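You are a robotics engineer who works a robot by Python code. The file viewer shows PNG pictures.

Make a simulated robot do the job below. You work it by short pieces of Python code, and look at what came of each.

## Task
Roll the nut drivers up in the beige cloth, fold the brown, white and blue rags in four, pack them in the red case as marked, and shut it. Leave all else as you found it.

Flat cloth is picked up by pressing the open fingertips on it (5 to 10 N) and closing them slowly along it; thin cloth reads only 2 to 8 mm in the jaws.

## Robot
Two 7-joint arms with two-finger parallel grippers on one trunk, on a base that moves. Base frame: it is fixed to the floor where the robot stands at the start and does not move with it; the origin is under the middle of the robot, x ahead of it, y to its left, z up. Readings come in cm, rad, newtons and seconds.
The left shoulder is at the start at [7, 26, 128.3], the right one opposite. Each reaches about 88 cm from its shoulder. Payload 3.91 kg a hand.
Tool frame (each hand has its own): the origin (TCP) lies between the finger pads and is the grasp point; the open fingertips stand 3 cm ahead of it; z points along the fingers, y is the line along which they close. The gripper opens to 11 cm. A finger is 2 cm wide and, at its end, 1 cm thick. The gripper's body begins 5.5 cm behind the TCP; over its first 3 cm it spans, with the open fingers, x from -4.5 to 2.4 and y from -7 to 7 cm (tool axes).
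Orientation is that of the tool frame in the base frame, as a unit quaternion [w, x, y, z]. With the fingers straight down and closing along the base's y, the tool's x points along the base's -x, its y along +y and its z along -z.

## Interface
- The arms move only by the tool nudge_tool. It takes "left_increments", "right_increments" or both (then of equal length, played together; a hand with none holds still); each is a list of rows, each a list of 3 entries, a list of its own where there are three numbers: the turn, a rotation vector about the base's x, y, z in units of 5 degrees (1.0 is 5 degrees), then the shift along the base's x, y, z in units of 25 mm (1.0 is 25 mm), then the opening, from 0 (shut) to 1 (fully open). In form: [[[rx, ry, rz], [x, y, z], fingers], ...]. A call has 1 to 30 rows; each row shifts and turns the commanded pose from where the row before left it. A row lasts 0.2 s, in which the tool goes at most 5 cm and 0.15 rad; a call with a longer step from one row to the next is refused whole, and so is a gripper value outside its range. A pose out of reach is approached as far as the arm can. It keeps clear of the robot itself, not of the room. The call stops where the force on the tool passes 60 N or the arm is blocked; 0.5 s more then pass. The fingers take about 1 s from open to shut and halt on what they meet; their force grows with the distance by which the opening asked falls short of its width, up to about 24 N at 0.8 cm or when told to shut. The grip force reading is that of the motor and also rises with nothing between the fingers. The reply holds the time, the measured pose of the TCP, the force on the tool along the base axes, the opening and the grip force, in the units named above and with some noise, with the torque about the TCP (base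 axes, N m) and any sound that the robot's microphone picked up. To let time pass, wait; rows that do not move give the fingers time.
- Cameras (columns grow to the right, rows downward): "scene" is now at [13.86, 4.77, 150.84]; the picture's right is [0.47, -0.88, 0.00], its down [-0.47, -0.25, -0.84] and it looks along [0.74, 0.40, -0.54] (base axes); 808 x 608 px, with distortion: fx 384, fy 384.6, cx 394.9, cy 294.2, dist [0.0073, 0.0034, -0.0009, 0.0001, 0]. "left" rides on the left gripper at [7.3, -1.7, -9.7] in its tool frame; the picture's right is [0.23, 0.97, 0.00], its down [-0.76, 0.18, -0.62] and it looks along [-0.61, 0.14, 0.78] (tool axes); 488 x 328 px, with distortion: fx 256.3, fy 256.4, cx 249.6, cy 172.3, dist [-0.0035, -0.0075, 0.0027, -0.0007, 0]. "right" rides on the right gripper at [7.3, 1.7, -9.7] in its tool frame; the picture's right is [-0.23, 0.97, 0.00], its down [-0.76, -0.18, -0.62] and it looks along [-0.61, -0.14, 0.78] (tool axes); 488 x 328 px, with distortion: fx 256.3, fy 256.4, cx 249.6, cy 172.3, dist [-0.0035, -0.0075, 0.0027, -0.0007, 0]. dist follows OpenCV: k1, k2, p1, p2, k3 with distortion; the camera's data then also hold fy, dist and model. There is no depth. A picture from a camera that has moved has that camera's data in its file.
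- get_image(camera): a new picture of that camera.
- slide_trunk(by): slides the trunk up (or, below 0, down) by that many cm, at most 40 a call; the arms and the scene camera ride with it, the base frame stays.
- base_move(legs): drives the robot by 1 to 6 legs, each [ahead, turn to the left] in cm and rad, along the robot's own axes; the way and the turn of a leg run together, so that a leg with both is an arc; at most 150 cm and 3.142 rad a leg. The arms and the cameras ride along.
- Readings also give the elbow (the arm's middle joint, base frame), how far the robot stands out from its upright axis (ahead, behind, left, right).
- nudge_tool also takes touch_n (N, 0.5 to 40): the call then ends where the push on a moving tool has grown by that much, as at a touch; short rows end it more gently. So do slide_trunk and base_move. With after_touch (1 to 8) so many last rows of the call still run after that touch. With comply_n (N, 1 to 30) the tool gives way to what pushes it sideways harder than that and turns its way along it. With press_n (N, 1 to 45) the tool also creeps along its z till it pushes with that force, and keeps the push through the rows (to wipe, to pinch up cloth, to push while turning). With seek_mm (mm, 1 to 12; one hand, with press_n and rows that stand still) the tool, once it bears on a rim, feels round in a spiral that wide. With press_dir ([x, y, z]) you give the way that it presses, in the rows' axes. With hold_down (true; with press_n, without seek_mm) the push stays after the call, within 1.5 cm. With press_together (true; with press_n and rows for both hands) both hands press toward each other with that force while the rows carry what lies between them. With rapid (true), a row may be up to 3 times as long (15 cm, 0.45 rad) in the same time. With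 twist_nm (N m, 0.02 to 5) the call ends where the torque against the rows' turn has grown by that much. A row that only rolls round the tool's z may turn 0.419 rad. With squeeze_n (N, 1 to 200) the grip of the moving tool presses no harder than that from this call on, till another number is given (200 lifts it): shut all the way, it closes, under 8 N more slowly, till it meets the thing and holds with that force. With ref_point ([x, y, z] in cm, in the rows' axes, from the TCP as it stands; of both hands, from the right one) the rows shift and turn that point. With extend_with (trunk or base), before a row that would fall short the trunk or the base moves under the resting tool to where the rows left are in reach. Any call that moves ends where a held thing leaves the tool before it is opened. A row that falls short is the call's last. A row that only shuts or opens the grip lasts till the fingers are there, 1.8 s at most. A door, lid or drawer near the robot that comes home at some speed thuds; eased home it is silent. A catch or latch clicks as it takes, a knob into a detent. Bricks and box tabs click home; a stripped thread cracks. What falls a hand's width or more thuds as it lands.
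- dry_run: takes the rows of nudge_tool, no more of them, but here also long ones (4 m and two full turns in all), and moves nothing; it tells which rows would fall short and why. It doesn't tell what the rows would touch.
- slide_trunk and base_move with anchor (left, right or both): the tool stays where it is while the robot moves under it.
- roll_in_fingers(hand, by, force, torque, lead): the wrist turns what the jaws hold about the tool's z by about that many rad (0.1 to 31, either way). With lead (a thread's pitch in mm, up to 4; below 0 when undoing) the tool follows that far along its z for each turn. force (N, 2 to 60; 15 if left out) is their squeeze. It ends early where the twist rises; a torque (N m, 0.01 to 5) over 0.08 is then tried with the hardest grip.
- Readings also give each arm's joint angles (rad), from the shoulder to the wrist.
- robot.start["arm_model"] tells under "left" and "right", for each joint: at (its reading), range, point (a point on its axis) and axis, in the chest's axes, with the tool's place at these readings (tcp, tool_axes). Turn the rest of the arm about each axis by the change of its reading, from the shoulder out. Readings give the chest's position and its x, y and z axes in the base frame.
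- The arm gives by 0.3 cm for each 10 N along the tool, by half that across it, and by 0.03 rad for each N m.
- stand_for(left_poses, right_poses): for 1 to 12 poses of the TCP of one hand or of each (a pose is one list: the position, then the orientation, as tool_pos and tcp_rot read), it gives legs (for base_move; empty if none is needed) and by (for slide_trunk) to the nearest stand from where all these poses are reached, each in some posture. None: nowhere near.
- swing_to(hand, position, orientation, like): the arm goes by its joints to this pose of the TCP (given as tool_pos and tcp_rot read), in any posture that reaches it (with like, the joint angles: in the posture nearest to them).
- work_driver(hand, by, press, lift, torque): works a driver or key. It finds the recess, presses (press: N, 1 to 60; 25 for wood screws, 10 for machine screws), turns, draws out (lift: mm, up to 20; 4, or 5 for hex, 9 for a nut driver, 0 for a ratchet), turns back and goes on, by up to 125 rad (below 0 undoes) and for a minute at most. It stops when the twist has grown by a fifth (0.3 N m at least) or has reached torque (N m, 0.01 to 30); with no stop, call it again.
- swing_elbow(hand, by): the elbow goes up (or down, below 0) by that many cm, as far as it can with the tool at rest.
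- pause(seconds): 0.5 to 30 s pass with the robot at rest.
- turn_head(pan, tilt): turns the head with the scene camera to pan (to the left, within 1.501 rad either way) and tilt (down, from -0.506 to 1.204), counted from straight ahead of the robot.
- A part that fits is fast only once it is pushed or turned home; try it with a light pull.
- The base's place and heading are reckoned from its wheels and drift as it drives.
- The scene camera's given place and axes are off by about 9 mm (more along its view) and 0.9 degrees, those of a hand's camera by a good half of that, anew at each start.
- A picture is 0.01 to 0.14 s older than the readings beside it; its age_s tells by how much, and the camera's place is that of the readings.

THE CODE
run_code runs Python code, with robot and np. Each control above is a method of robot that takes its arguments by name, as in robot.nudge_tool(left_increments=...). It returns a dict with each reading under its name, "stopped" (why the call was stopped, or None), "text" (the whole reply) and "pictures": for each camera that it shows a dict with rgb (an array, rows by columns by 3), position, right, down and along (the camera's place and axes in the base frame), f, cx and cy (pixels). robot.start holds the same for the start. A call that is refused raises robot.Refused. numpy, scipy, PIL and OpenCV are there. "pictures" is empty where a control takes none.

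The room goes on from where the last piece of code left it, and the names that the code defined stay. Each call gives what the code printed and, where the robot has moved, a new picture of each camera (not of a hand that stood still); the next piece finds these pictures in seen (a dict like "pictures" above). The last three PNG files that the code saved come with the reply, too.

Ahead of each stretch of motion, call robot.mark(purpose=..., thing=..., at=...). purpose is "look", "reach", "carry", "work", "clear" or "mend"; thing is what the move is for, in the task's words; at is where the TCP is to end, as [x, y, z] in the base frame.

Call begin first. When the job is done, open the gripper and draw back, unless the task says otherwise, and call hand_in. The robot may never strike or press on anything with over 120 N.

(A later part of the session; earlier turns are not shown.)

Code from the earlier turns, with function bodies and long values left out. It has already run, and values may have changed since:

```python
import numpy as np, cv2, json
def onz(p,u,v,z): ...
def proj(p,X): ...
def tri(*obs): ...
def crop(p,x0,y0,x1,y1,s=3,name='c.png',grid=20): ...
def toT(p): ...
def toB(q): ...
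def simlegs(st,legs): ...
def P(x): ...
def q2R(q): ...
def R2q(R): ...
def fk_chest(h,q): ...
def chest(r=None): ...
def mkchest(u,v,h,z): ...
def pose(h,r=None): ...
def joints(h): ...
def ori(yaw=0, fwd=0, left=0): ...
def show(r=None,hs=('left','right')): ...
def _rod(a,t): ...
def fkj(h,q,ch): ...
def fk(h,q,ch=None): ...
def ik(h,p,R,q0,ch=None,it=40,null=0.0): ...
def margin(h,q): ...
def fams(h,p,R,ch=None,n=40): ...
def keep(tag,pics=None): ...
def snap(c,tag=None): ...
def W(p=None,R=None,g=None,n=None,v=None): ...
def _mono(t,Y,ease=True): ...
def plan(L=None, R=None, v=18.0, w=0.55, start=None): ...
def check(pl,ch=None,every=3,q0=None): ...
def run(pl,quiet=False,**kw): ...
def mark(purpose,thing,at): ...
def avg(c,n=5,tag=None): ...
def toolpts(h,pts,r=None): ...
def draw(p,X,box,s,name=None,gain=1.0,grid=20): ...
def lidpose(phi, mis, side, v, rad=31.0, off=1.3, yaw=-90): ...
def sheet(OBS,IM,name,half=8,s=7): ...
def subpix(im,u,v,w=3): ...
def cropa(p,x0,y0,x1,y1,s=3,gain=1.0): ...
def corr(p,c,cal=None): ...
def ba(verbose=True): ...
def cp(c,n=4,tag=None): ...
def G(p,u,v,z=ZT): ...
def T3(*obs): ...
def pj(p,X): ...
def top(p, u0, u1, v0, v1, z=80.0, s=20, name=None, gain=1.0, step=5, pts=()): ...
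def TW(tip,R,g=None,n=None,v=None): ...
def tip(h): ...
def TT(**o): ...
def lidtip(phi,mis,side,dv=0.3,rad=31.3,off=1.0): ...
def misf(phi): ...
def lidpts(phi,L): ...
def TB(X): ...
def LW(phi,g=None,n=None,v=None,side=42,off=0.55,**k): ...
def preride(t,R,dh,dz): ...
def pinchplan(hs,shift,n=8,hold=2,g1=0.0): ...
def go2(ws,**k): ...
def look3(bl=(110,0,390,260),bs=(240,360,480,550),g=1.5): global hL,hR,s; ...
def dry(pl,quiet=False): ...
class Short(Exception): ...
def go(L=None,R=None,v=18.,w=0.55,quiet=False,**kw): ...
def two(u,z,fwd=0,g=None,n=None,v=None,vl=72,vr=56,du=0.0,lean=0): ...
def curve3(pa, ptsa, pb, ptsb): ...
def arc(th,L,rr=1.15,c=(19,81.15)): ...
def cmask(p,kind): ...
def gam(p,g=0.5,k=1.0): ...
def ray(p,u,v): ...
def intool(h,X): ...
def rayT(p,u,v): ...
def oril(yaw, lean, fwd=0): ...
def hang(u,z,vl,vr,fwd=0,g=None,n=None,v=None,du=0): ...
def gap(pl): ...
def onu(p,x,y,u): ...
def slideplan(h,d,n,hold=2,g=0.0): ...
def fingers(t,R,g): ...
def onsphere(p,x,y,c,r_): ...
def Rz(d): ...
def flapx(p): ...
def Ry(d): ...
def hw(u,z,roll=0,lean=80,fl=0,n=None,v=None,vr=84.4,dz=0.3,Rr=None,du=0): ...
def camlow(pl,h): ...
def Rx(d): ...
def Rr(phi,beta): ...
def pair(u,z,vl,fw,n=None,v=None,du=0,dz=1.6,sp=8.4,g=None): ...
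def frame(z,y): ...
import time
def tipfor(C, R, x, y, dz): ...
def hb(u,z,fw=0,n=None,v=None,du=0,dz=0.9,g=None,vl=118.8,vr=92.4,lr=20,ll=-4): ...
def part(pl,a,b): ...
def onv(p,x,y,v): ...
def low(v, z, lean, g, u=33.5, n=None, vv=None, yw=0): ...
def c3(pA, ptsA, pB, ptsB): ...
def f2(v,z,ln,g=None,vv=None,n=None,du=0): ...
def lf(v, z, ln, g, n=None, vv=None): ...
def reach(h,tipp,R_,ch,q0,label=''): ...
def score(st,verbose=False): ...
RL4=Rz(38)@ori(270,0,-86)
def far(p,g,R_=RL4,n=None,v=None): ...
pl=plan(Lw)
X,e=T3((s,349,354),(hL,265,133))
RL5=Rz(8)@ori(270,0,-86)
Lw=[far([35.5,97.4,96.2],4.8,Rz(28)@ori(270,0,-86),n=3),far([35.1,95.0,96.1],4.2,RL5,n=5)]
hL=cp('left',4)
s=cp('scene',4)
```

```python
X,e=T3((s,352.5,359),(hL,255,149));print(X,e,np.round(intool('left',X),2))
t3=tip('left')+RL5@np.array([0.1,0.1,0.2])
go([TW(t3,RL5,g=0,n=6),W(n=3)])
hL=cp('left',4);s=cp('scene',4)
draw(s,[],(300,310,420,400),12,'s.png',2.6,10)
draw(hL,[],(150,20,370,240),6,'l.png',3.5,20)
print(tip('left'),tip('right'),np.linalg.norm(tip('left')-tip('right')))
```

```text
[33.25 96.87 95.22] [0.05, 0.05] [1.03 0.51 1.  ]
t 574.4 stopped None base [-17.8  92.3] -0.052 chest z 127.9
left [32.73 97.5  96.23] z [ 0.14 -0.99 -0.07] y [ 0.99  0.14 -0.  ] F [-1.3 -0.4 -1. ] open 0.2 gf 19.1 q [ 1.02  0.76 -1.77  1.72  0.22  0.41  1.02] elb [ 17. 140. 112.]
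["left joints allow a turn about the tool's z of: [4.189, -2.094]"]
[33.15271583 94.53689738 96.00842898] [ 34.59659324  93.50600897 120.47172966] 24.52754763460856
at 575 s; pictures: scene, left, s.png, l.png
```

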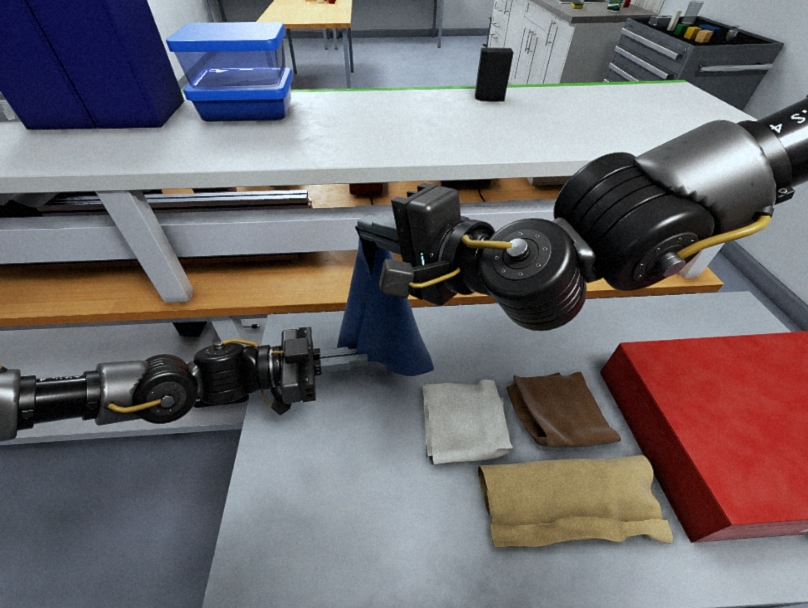

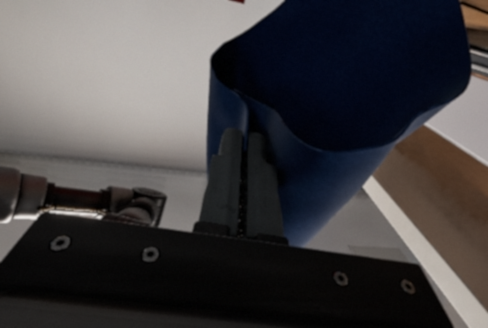

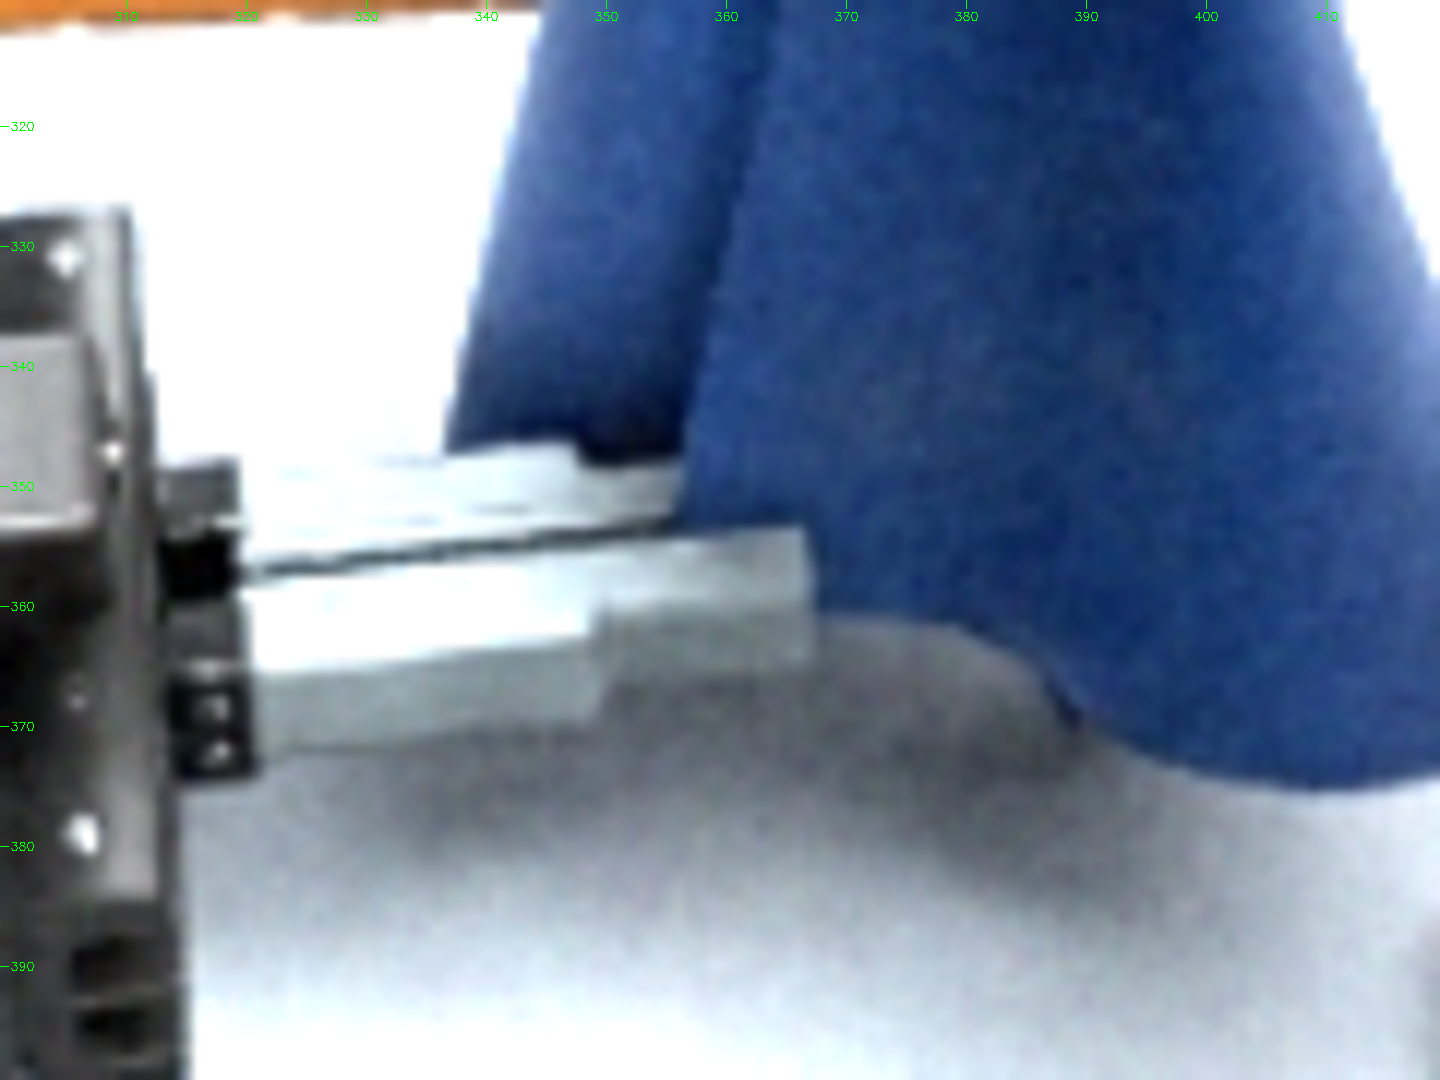

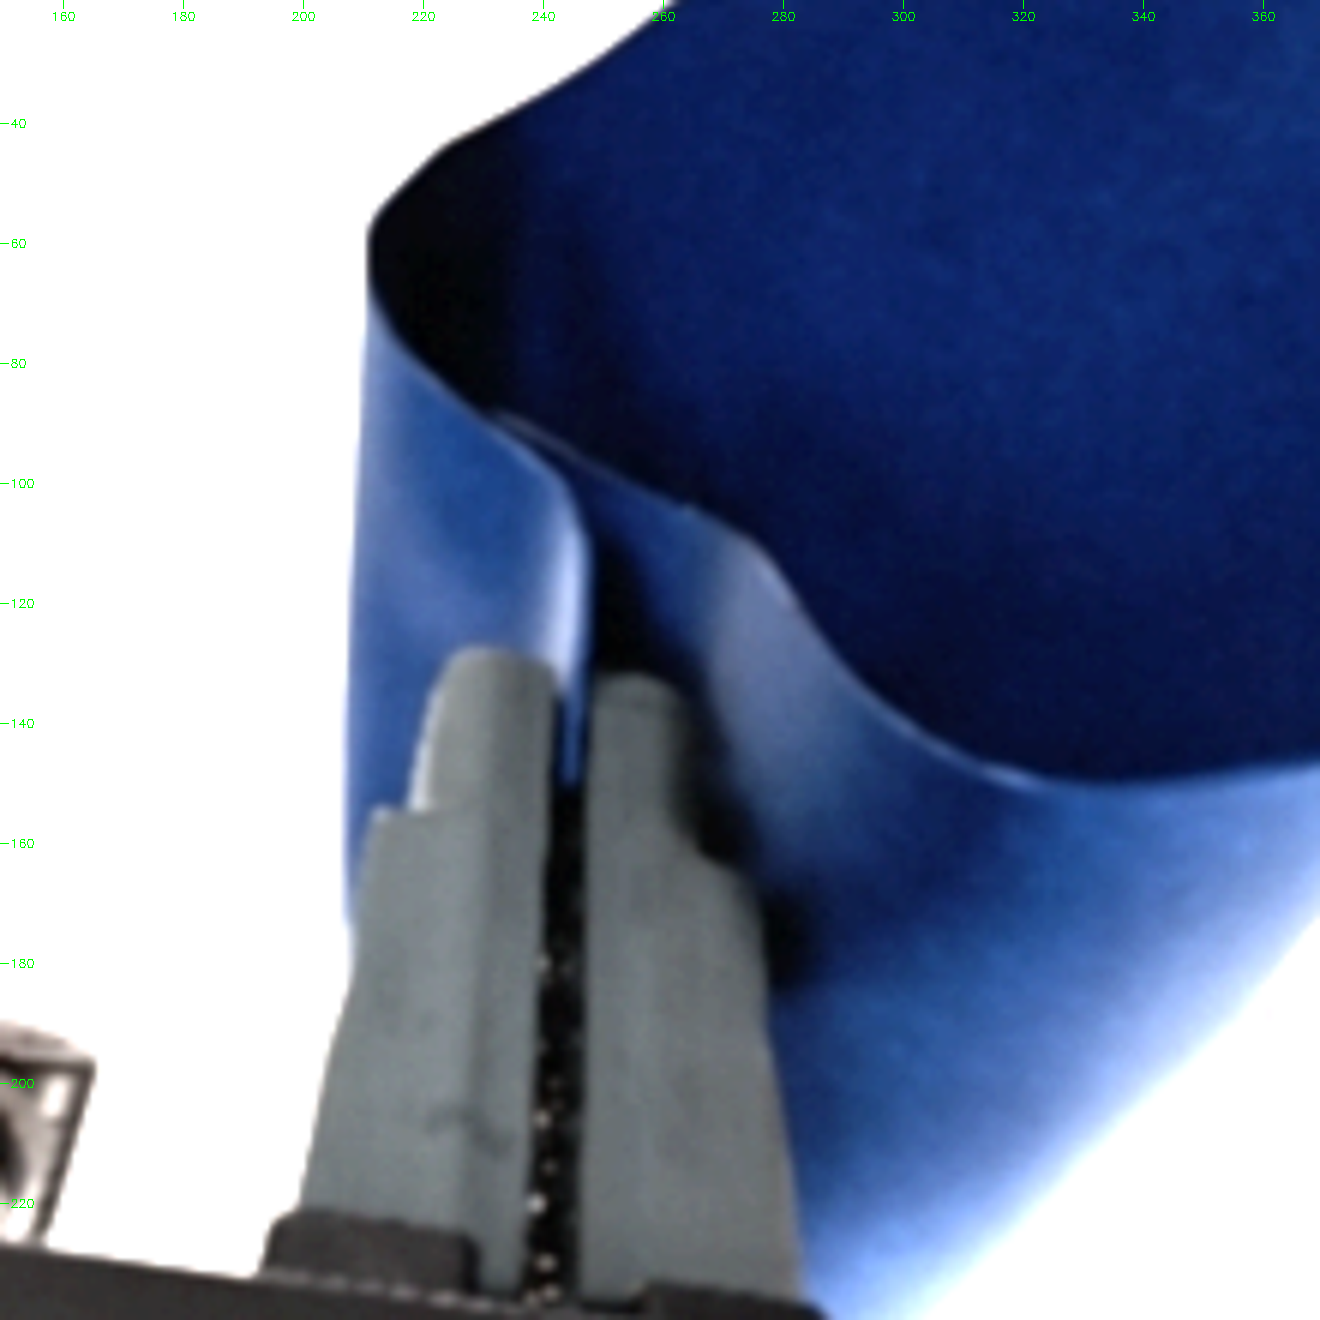

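```python
Rw=[TW([34,93,120.5],Rz(42)@ori(-100,36,0)),TW([33,92.6,120.5],ori(-115,18,20)),TW([32,92.6,120.3],ori(-180,14,18)),TW([30,92.6,119.5],ori(-245,6,14)),TW([27,92.6,116],ori(-270,0,10),v=9),TW([24,92.6,110.6],ori(-270,0,6),v=9)]
Lw=[TW([31,98,97.6],Rz(12)@ori(270,0,-82)),TW([29.5,101.5,99],Rz(14)@ori(270,0,-74)),TW([29,106,101.2],Rz(10)@ori(270,0,-60)),TW([28.5,111,104.4],Rz(4)@ori(270,0,-44)),TW([26.7,115.7,107.7],ori(270,0,-22),v=9),TW([24,118.1,110.4],ori(270,0,-3),v=9)]
pl=plan(Lw,Rw,w=0.65);check(pl);print(gap(pl))
mark('mend','blue rag',Lw[-1]['p'])
go(Lw,Rw,w=0.65)
time.sleep(3.6)
s=cp('scene',4); hL=cp('left',4); hR=cp('right',4)
draw(s,[],(110,260,430,520),5,'s.png',1.5)
```

```text
left rows 40 worst (np.float64(0.0), 40) min margin 0.12 q end [ 2.14  0.82 -1.88  2.33 -1.34  0.36  1.55] elbow [  9. 140. 111.] [ 16. 150. 142.]
right rows 40 worst (np.float64(0.0), 40) min margin 0.19 q end [ 2.09  0.03 -1.8   1.92 -1.08  0.39  1.9 ] elbow [ 18.  52. 140.] [ 21.  66. 149.]
[24.5 24.3 24.1 24.  23.9 23.8 23.6 23.6 23.6 23.6 23.6 23.6 23.6 23.6
 23.5 23.5 23.5 23.5 23.5 23.5 23.5 23.5 23.5 23.5 23.6 23.6 23.6 23.7
 23.7 23.7 23.8 23.8 23.8 24.1 24.2 24.4 24.5 24.6 24.8 25.1 25.5]
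t 584.5 stopped None base [-17.8  92.3] -0.052 chest z 127.87
left [ 24.04 118.33 113.42] z [-0.   -0.05 -1.  ] y [ 1. -0. -0.] F [ 0.6  0.1 -0.3] open 0.2 gf 18.7 q [ 2.22  0.8  -1.99  2.32 -1.26  0.37  1.54] elb [ 15. 142. 144.]
right [ 23.92  92.34 113.62] z [-0.    0.11 -0.99] y [-1.  0.  0.] F [ 0.5  0.7 -0.1] open 0.2 gf 23.4 q [ 2.09  0.03 -1.8   1.93 -1.07  0.38  1.91] elb [ 21.  66. 146.]
["left joints allow a turn about the tool's z of: [4.538, -1.396]", "right joints allow a turn about the tool's z of: [1.047, -5.061]"]
at 586 s; pictures: scene, right, left, s.png
```

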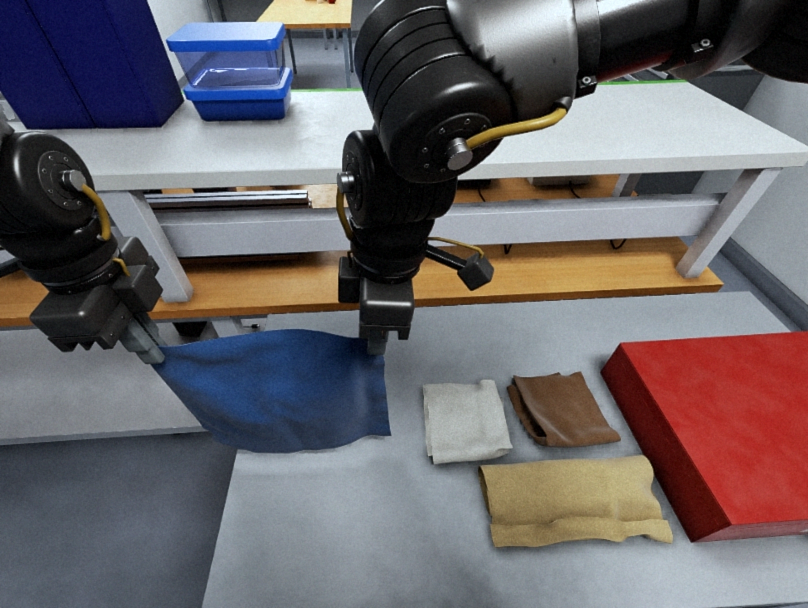

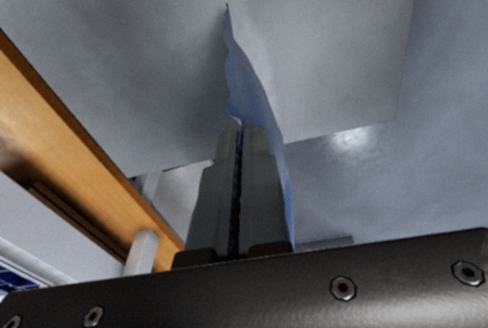

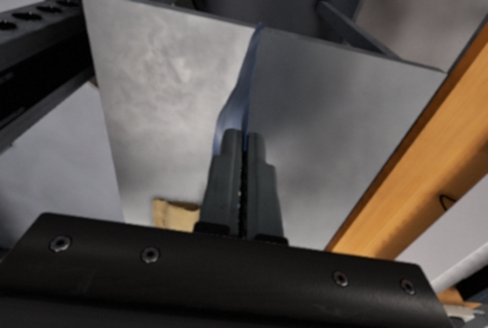

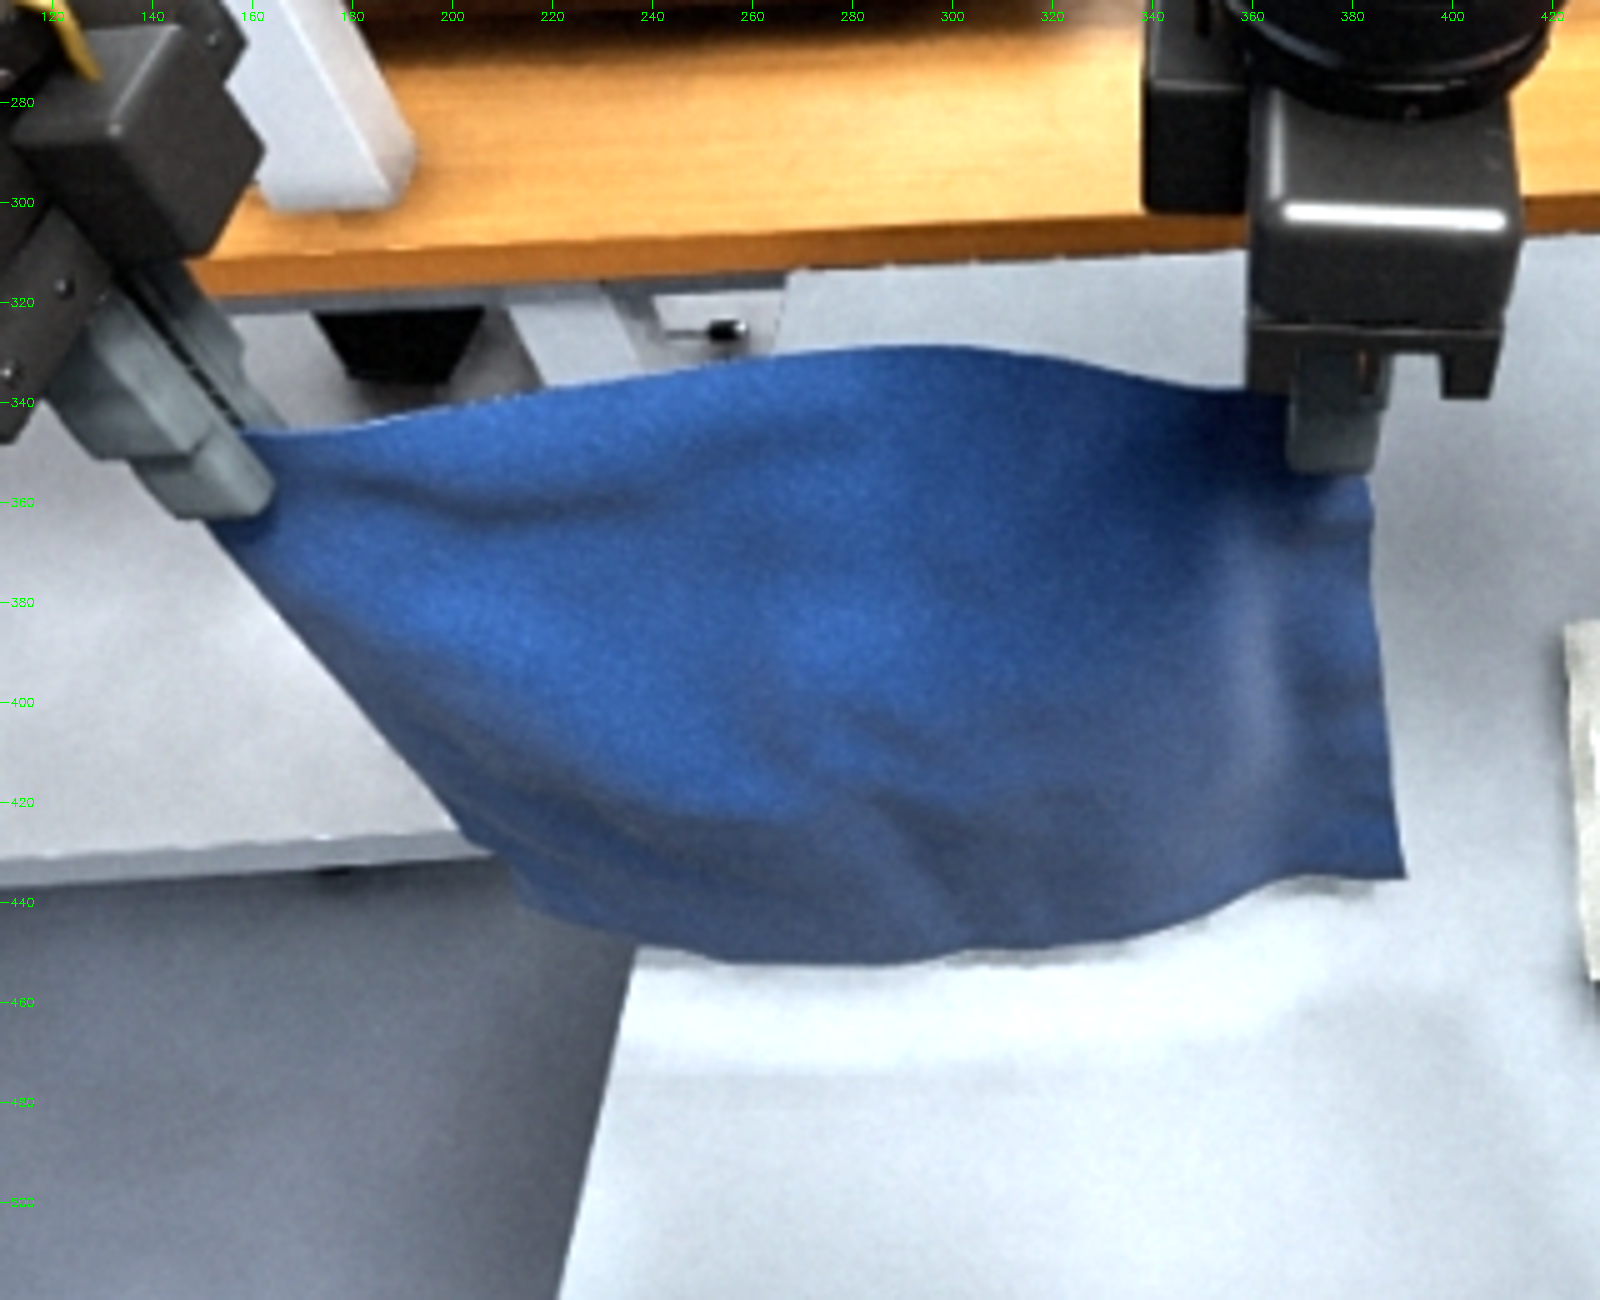

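```python
print(tip('left'),tip('right'))
print(T3((s,391,435),(hR,226,3)),T3((s,215,441),(hL,262,24)))
for px in [(150,363),(383,356),(160,346),(360,337)]: print(px,onu(s,*px,24))
```

```text
[ 24.02991242 118.18116129 110.42374668] [ 23.91580253  92.66496166 110.63808685]
(array([25.46, 91.01, 83.36]), [0.08, 0.08]) (array([ 25.2 , 120.02,  85.1 ]), [0.16, 0.16])
(150, 363) [ 24.   119.53 109.07]
(383, 356) [ 24.    91.82 108.63]
(160, 346) [ 24.   117.   112.27]
(360, 337) [ 24.    94.38 112.51]
at 586 s; pictures: none, as the robot has not moved
```

```python
def hb(u,z,fw=0,n=None,v=None,du=0,dz=0.0,g=None,vl=120.0,vr=93.3,lr=6,ll=-3): return TW([u,vl,z],ori(270,fw,ll),g,n,v),TW([u+du,vr,z+dz],ori(-270,fw,lr),g,n,v)
ws=[hb(24.3,109.3,0,n=5),hb(24.8,107.8,0,v=6),hb(27.2,106.3,0,v=8),hb(33,104.3,0,v=10),hb(42.5,94,0,v=12)]
pl=plan([w[0] for w in ws],[w[1] for w in ws]);check(pl);print(gap(pl))
mark('work','blue rag',ws[-1][0]['p'])
go2(ws)
time.sleep(2)
s=cp('scene',4); hL=cp('left',4); hR=cp('right',4)
top(s,15,55,80,128,80,22,'t.png',1.4)
```

```text
left rows 19 worst (np.float64(0.0), 19) min margin 0.19 q end [ 1.72  0.59 -2.04  1.44 -1.16  0.2   0.91] elbow [ 15. 135. 131.] [ 24. 143. 144.]
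right rows 19 worst (np.float64(0.0), 19) min margin 0.2 q end [ 1.66 -0.21 -2.06  0.92 -1.1   0.41  1.17] elbow [ 21.  66. 130.] [ 25.  74. 146.]
[25.5 25.7 26.1 26.4 26.6 26.7 26.7 26.7 26.7 26.7 26.7 26.7 26.7 26.7
 26.7 26.7 26.7 26.7 26.7 26.7]
t 590.2 stopped None base [-17.8  92.3] -0.052 chest z 128.02
left [ 42.45 120.13  96.98] z [ 0.01 -0.05 -1.  ] y [ 1.   -0.    0.01] F [ 1.   0.6 -0.3] open 0.2 gf 19.4 q [ 1.76  0.57 -2.14  1.47 -1.08  0.23  0.96] elb [ 24. 134. 133.]
right [42.47 93.04 97.05] z [ 0.01  0.1  -0.99] y [-1.   -0.   -0.01] F [0.4 0.5 0. ] open 0.2 gf 24.5 q [ 1.71 -0.22 -2.19  0.99 -0.97  0.48  1.28] elb [ 25.  75. 131.]
["left joints allow a turn about the tool's z of: [4.014, -2.094]", "right joints allow a turn about the tool's z of: [2.094, -4.538]"]
at 591 s; pictures: scene, right, left, t.png
```

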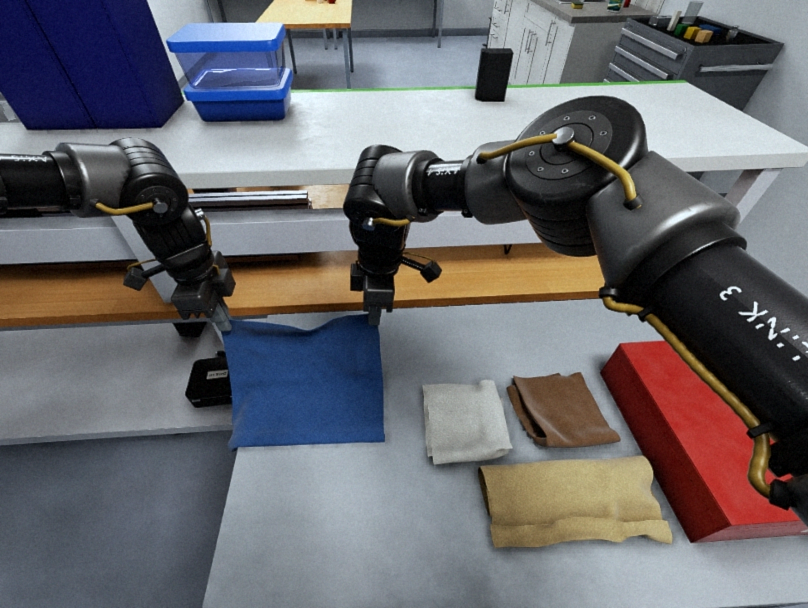

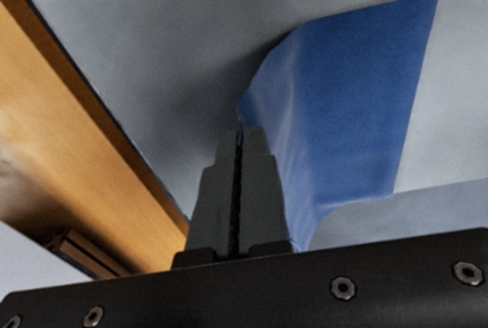

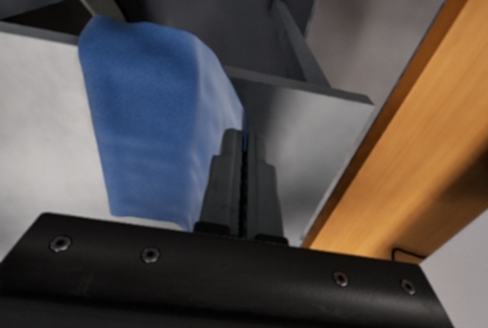

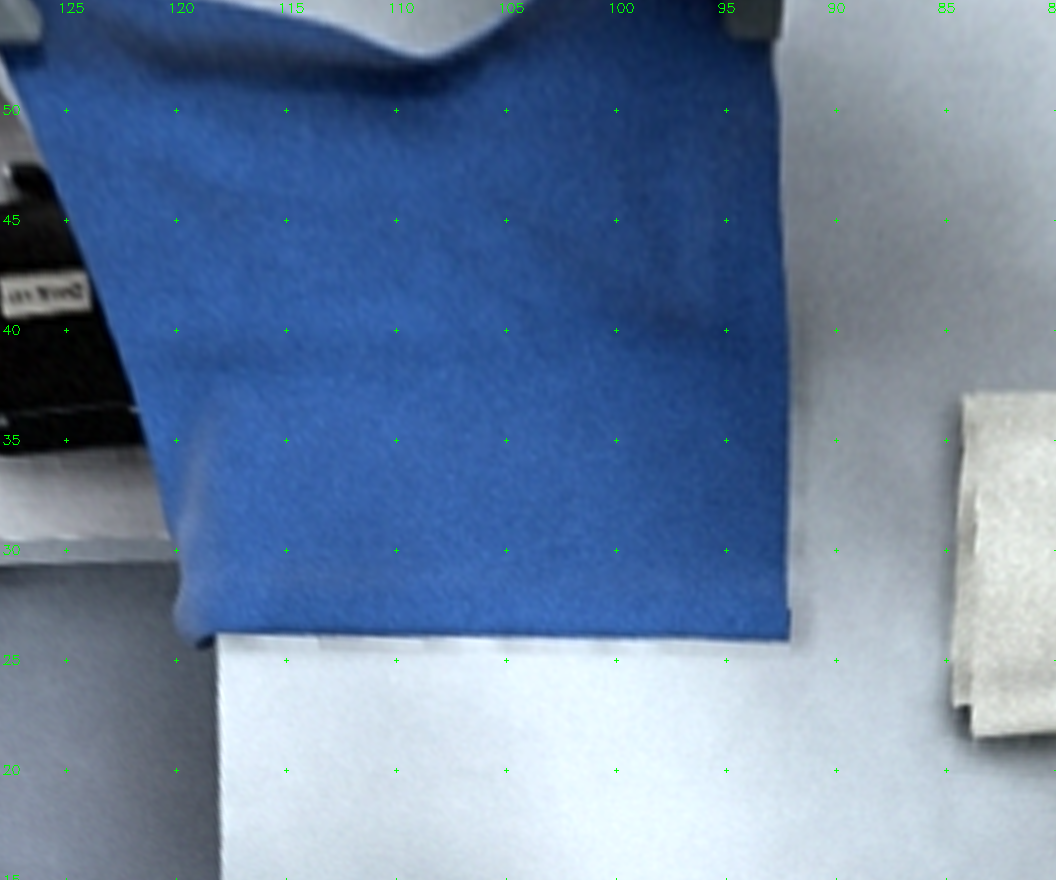

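```python
draw(s,[],(215,400,400,470),10,'s.png',1.6,10)
draw(hL,[],(60,0,260,240),5,'l.png',1.6,20)
draw(hR,[],(230,0,450,230),5,'r.png',1.6,20)
```

```text
at 591 s; pictures: s.png, l.png, r.png
```

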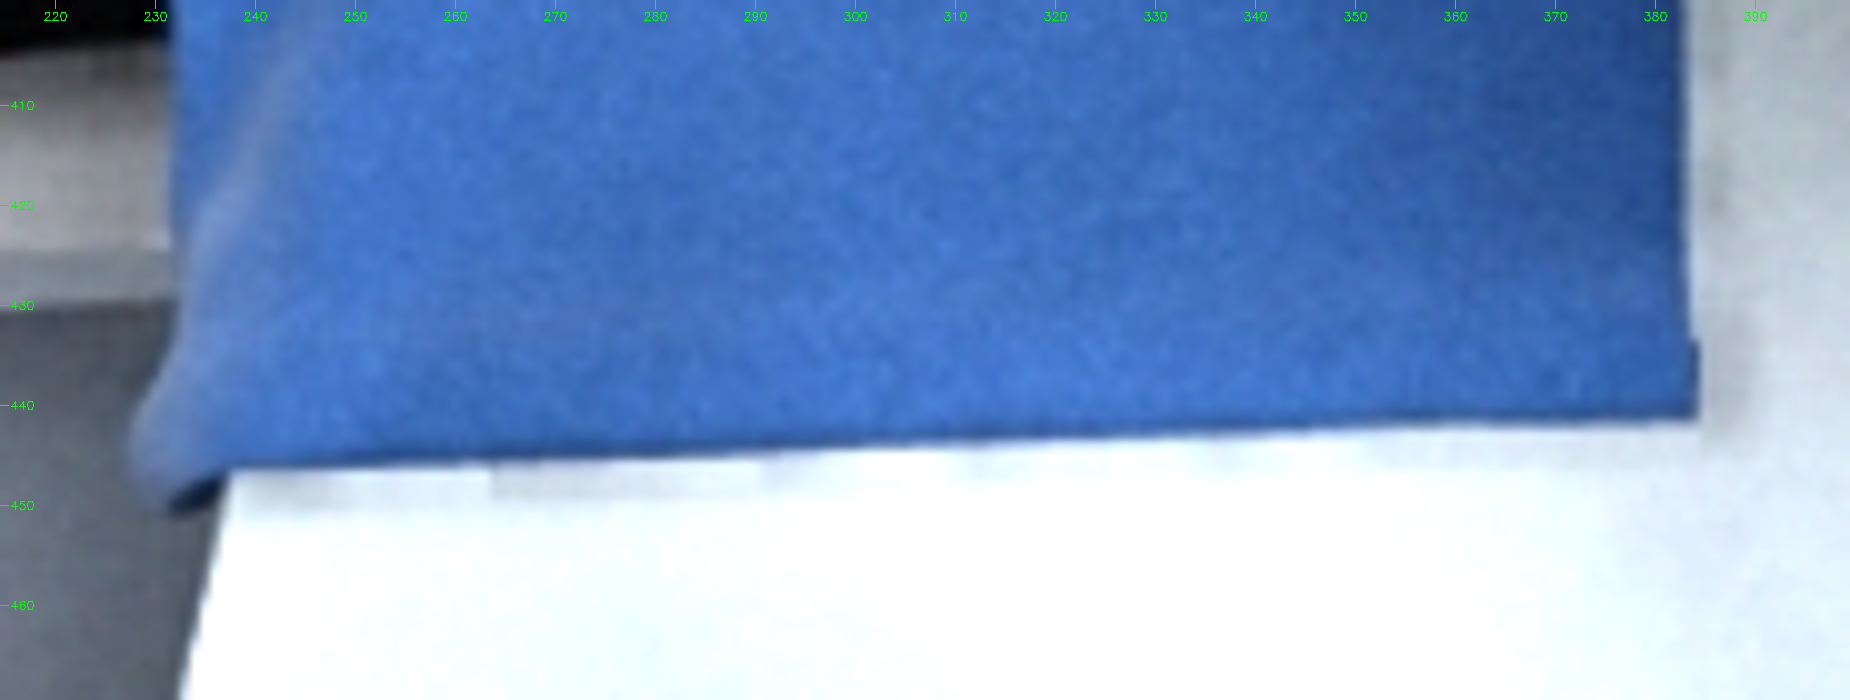

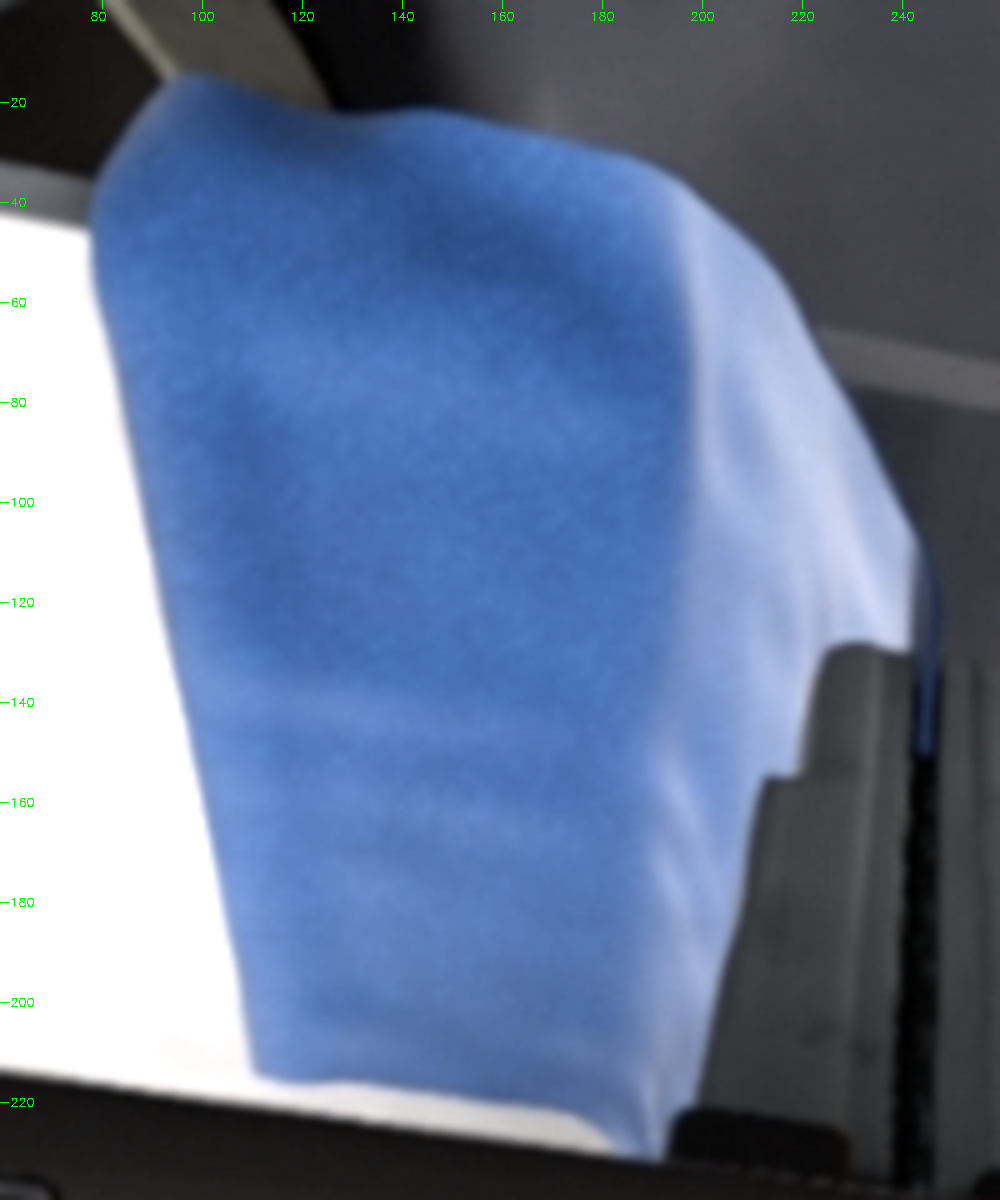

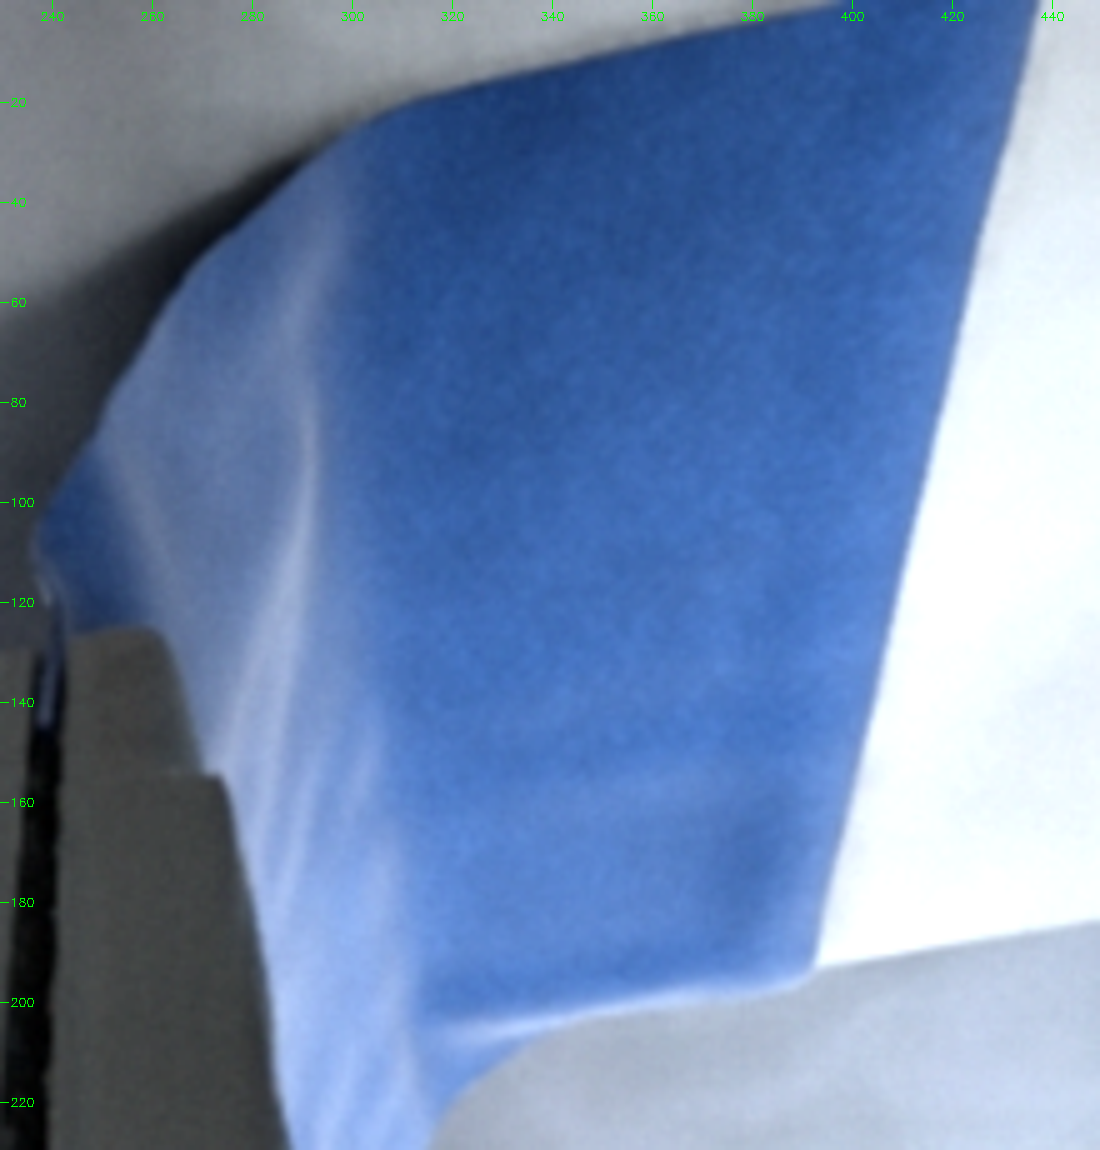

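```python
ws=[hb(33,103,0,v=14,lr=8),hb(24.5,109.5,0,v=12,lr=8),hb(22.5,110.5,0,n=3,lr=8),hb(22.7,109.3,0,n=4,lr=8),hb(25,107.4,0,v=6,lr=8),hb(30,106.4,0,v=8,lr=8),hb(35,104.2,0,v=10,lr=10),hb(44.3,94,0,v=12,lr=12)]
pl=plan([w[0] for w in ws],[w[1] for w in ws]);check(pl)
mark('mend','blue rag',ws[-1][0]['p'])
go2(ws)
time.sleep(2)
s=cp('scene',4); hL=cp('left',4); hR=cp('right',4)
top(s,15,55,80,128,80,22,'t.png',1.4)
draw(s,[],(215,390,400,460),10,'s.png',1.6,10)
```

```text
left rows 33 worst (np.float64(0.0), 33) min margin 0.13 q end [ 1.7   0.55 -2.04  1.34 -1.16  0.24  0.86] elbow [ 14. 134. 131.] [ 25. 144. 144.]
right rows 33 worst (np.float64(0.0), 33) min margin 0.19 q end [ 1.63 -0.16 -2.02  0.87 -1.05  0.43  1.09] elbow [ 22.  66. 129.] [ 25.  75. 146.]
t 598.1 stopped None base [-17.8  92.3] -0.052 chest z 127.87
left [ 44.37 120.16  96.97] z [-0.   -0.06 -1.  ] y [ 1. -0. -0.] F [ 0.5  0.3 -0.2] open 0.2 gf 19.2 q [ 1.76  0.52 -2.17  1.36 -1.07  0.3   0.91] elb [ 25. 133. 133.]
right [44.35 92.63 96.92] z [ 0.    0.21 -0.98] y [-1. -0. -0.] F [0.8 0.9 0.2] open 0.2 gf 23.9 q [ 1.68 -0.16 -2.14  0.94 -0.92  0.5   1.21] elb [ 25.  73. 130.]
["left joints allow a turn about the tool's z of: [4.014, -2.269]", "right joints allow a turn about the tool's z of: [2.269, -4.538]"]
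at 599 s; pictures: scene, right, left, t.png, s.png
```

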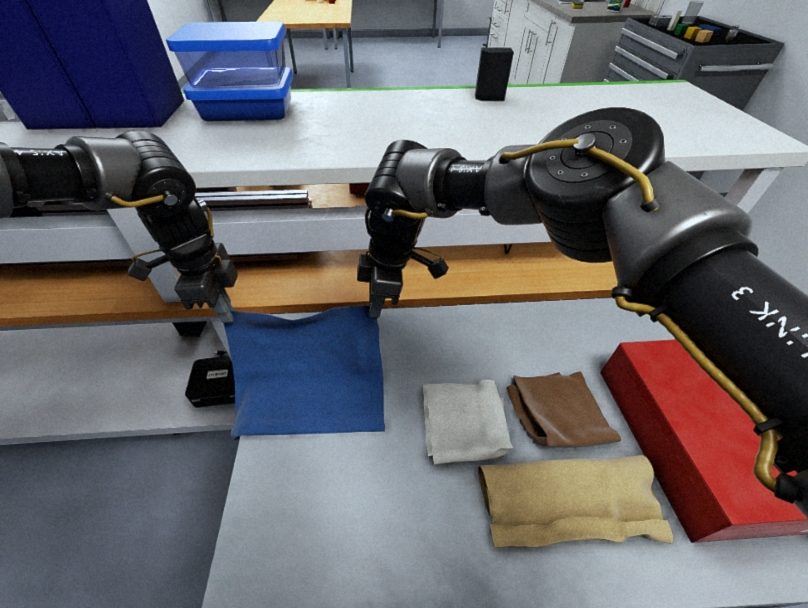

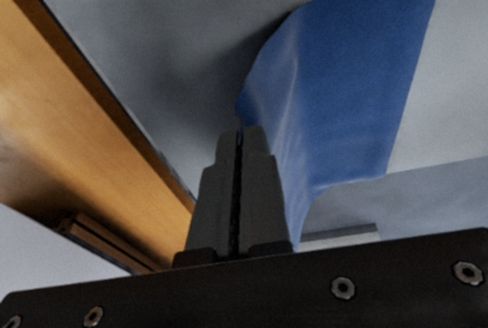

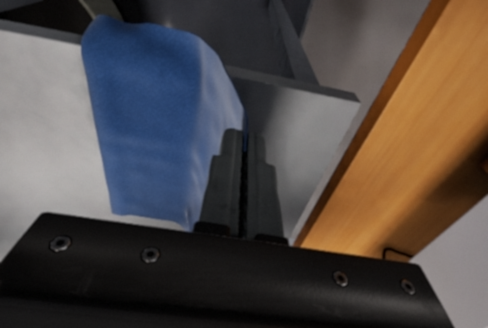

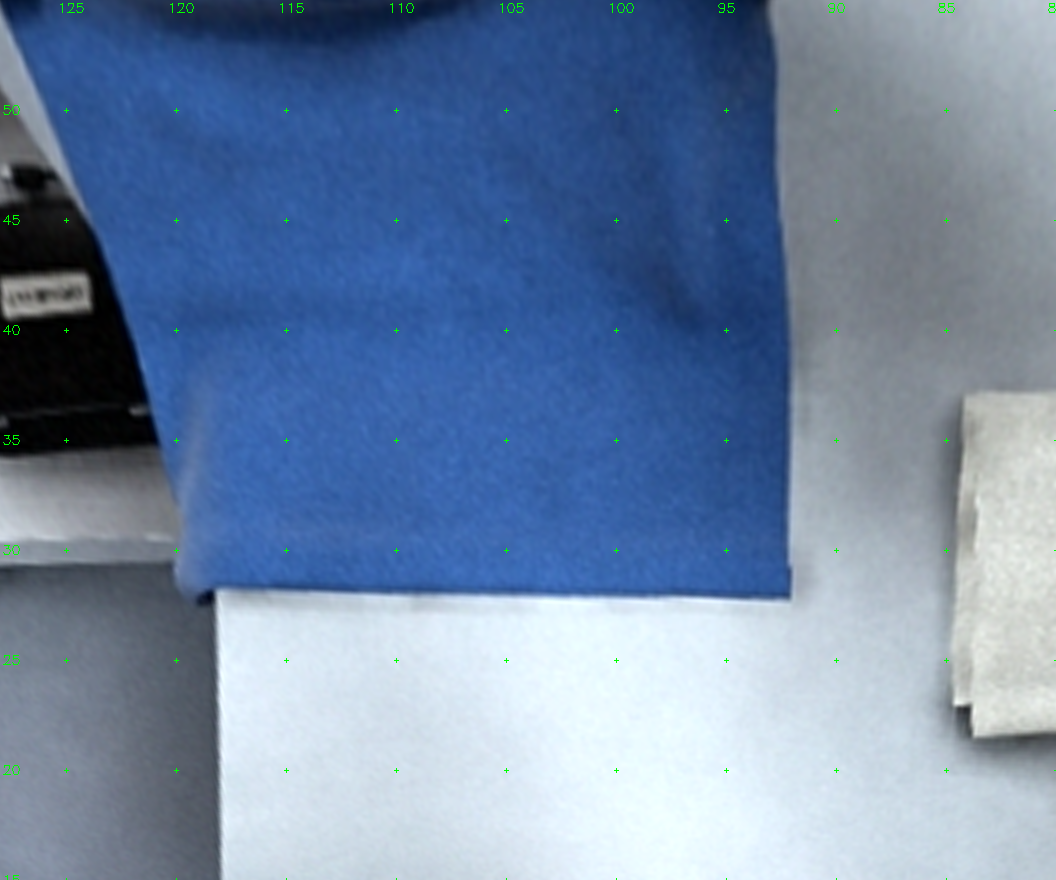

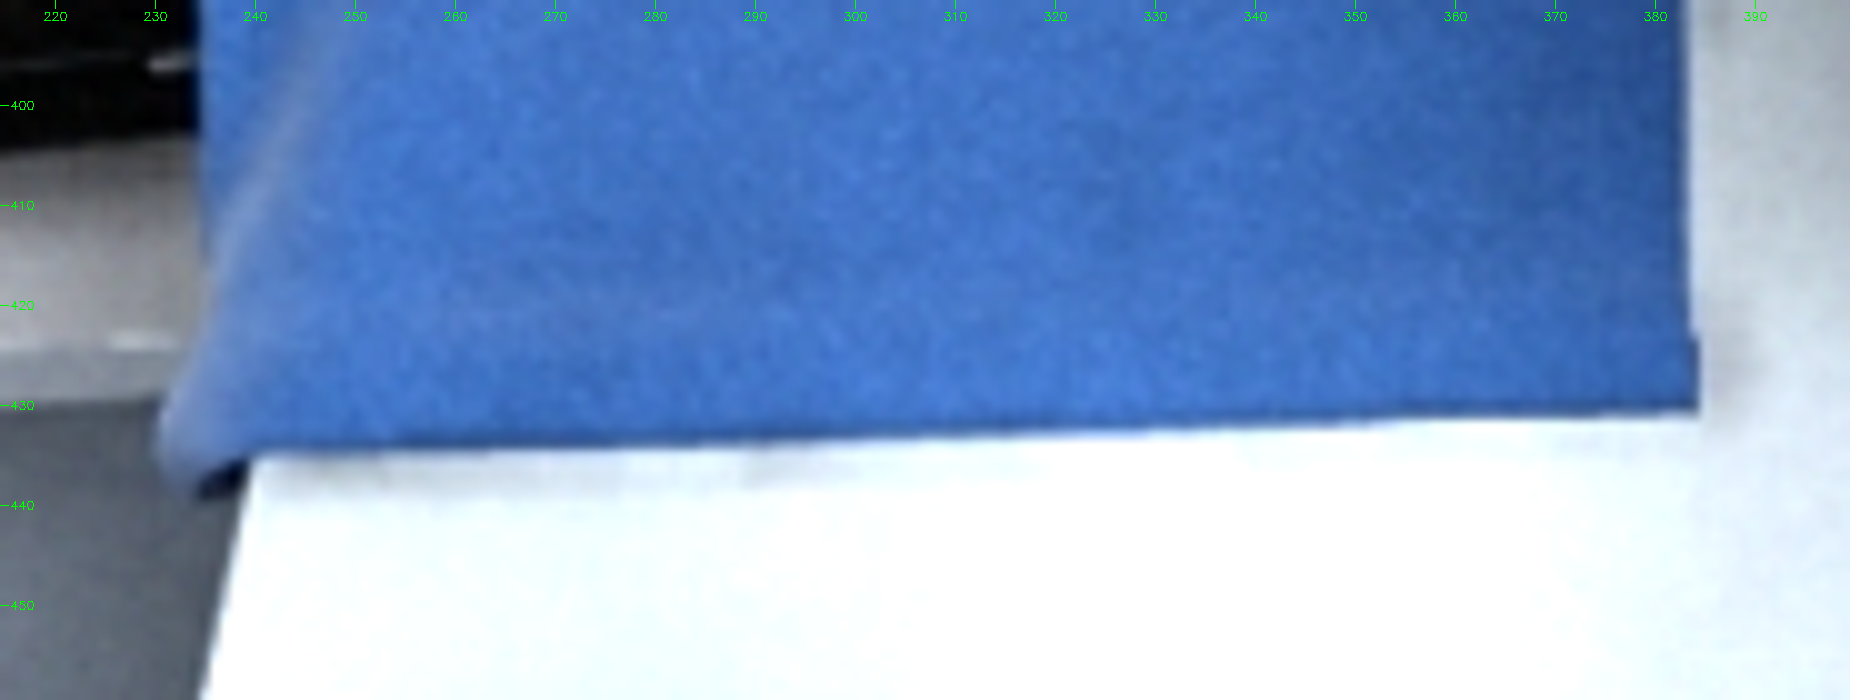

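```python
draw(s,[],(350,295,410,440),10,'s.png',1.6,10)
draw(hR,[],(220,0,450,140),7,'r.png',1.6,10)
draw(hL,[],(70,0,260,150),8,'l.png',1.8,10)
```

```text
at 599 s; pictures: s.png, r.png, l.png
```

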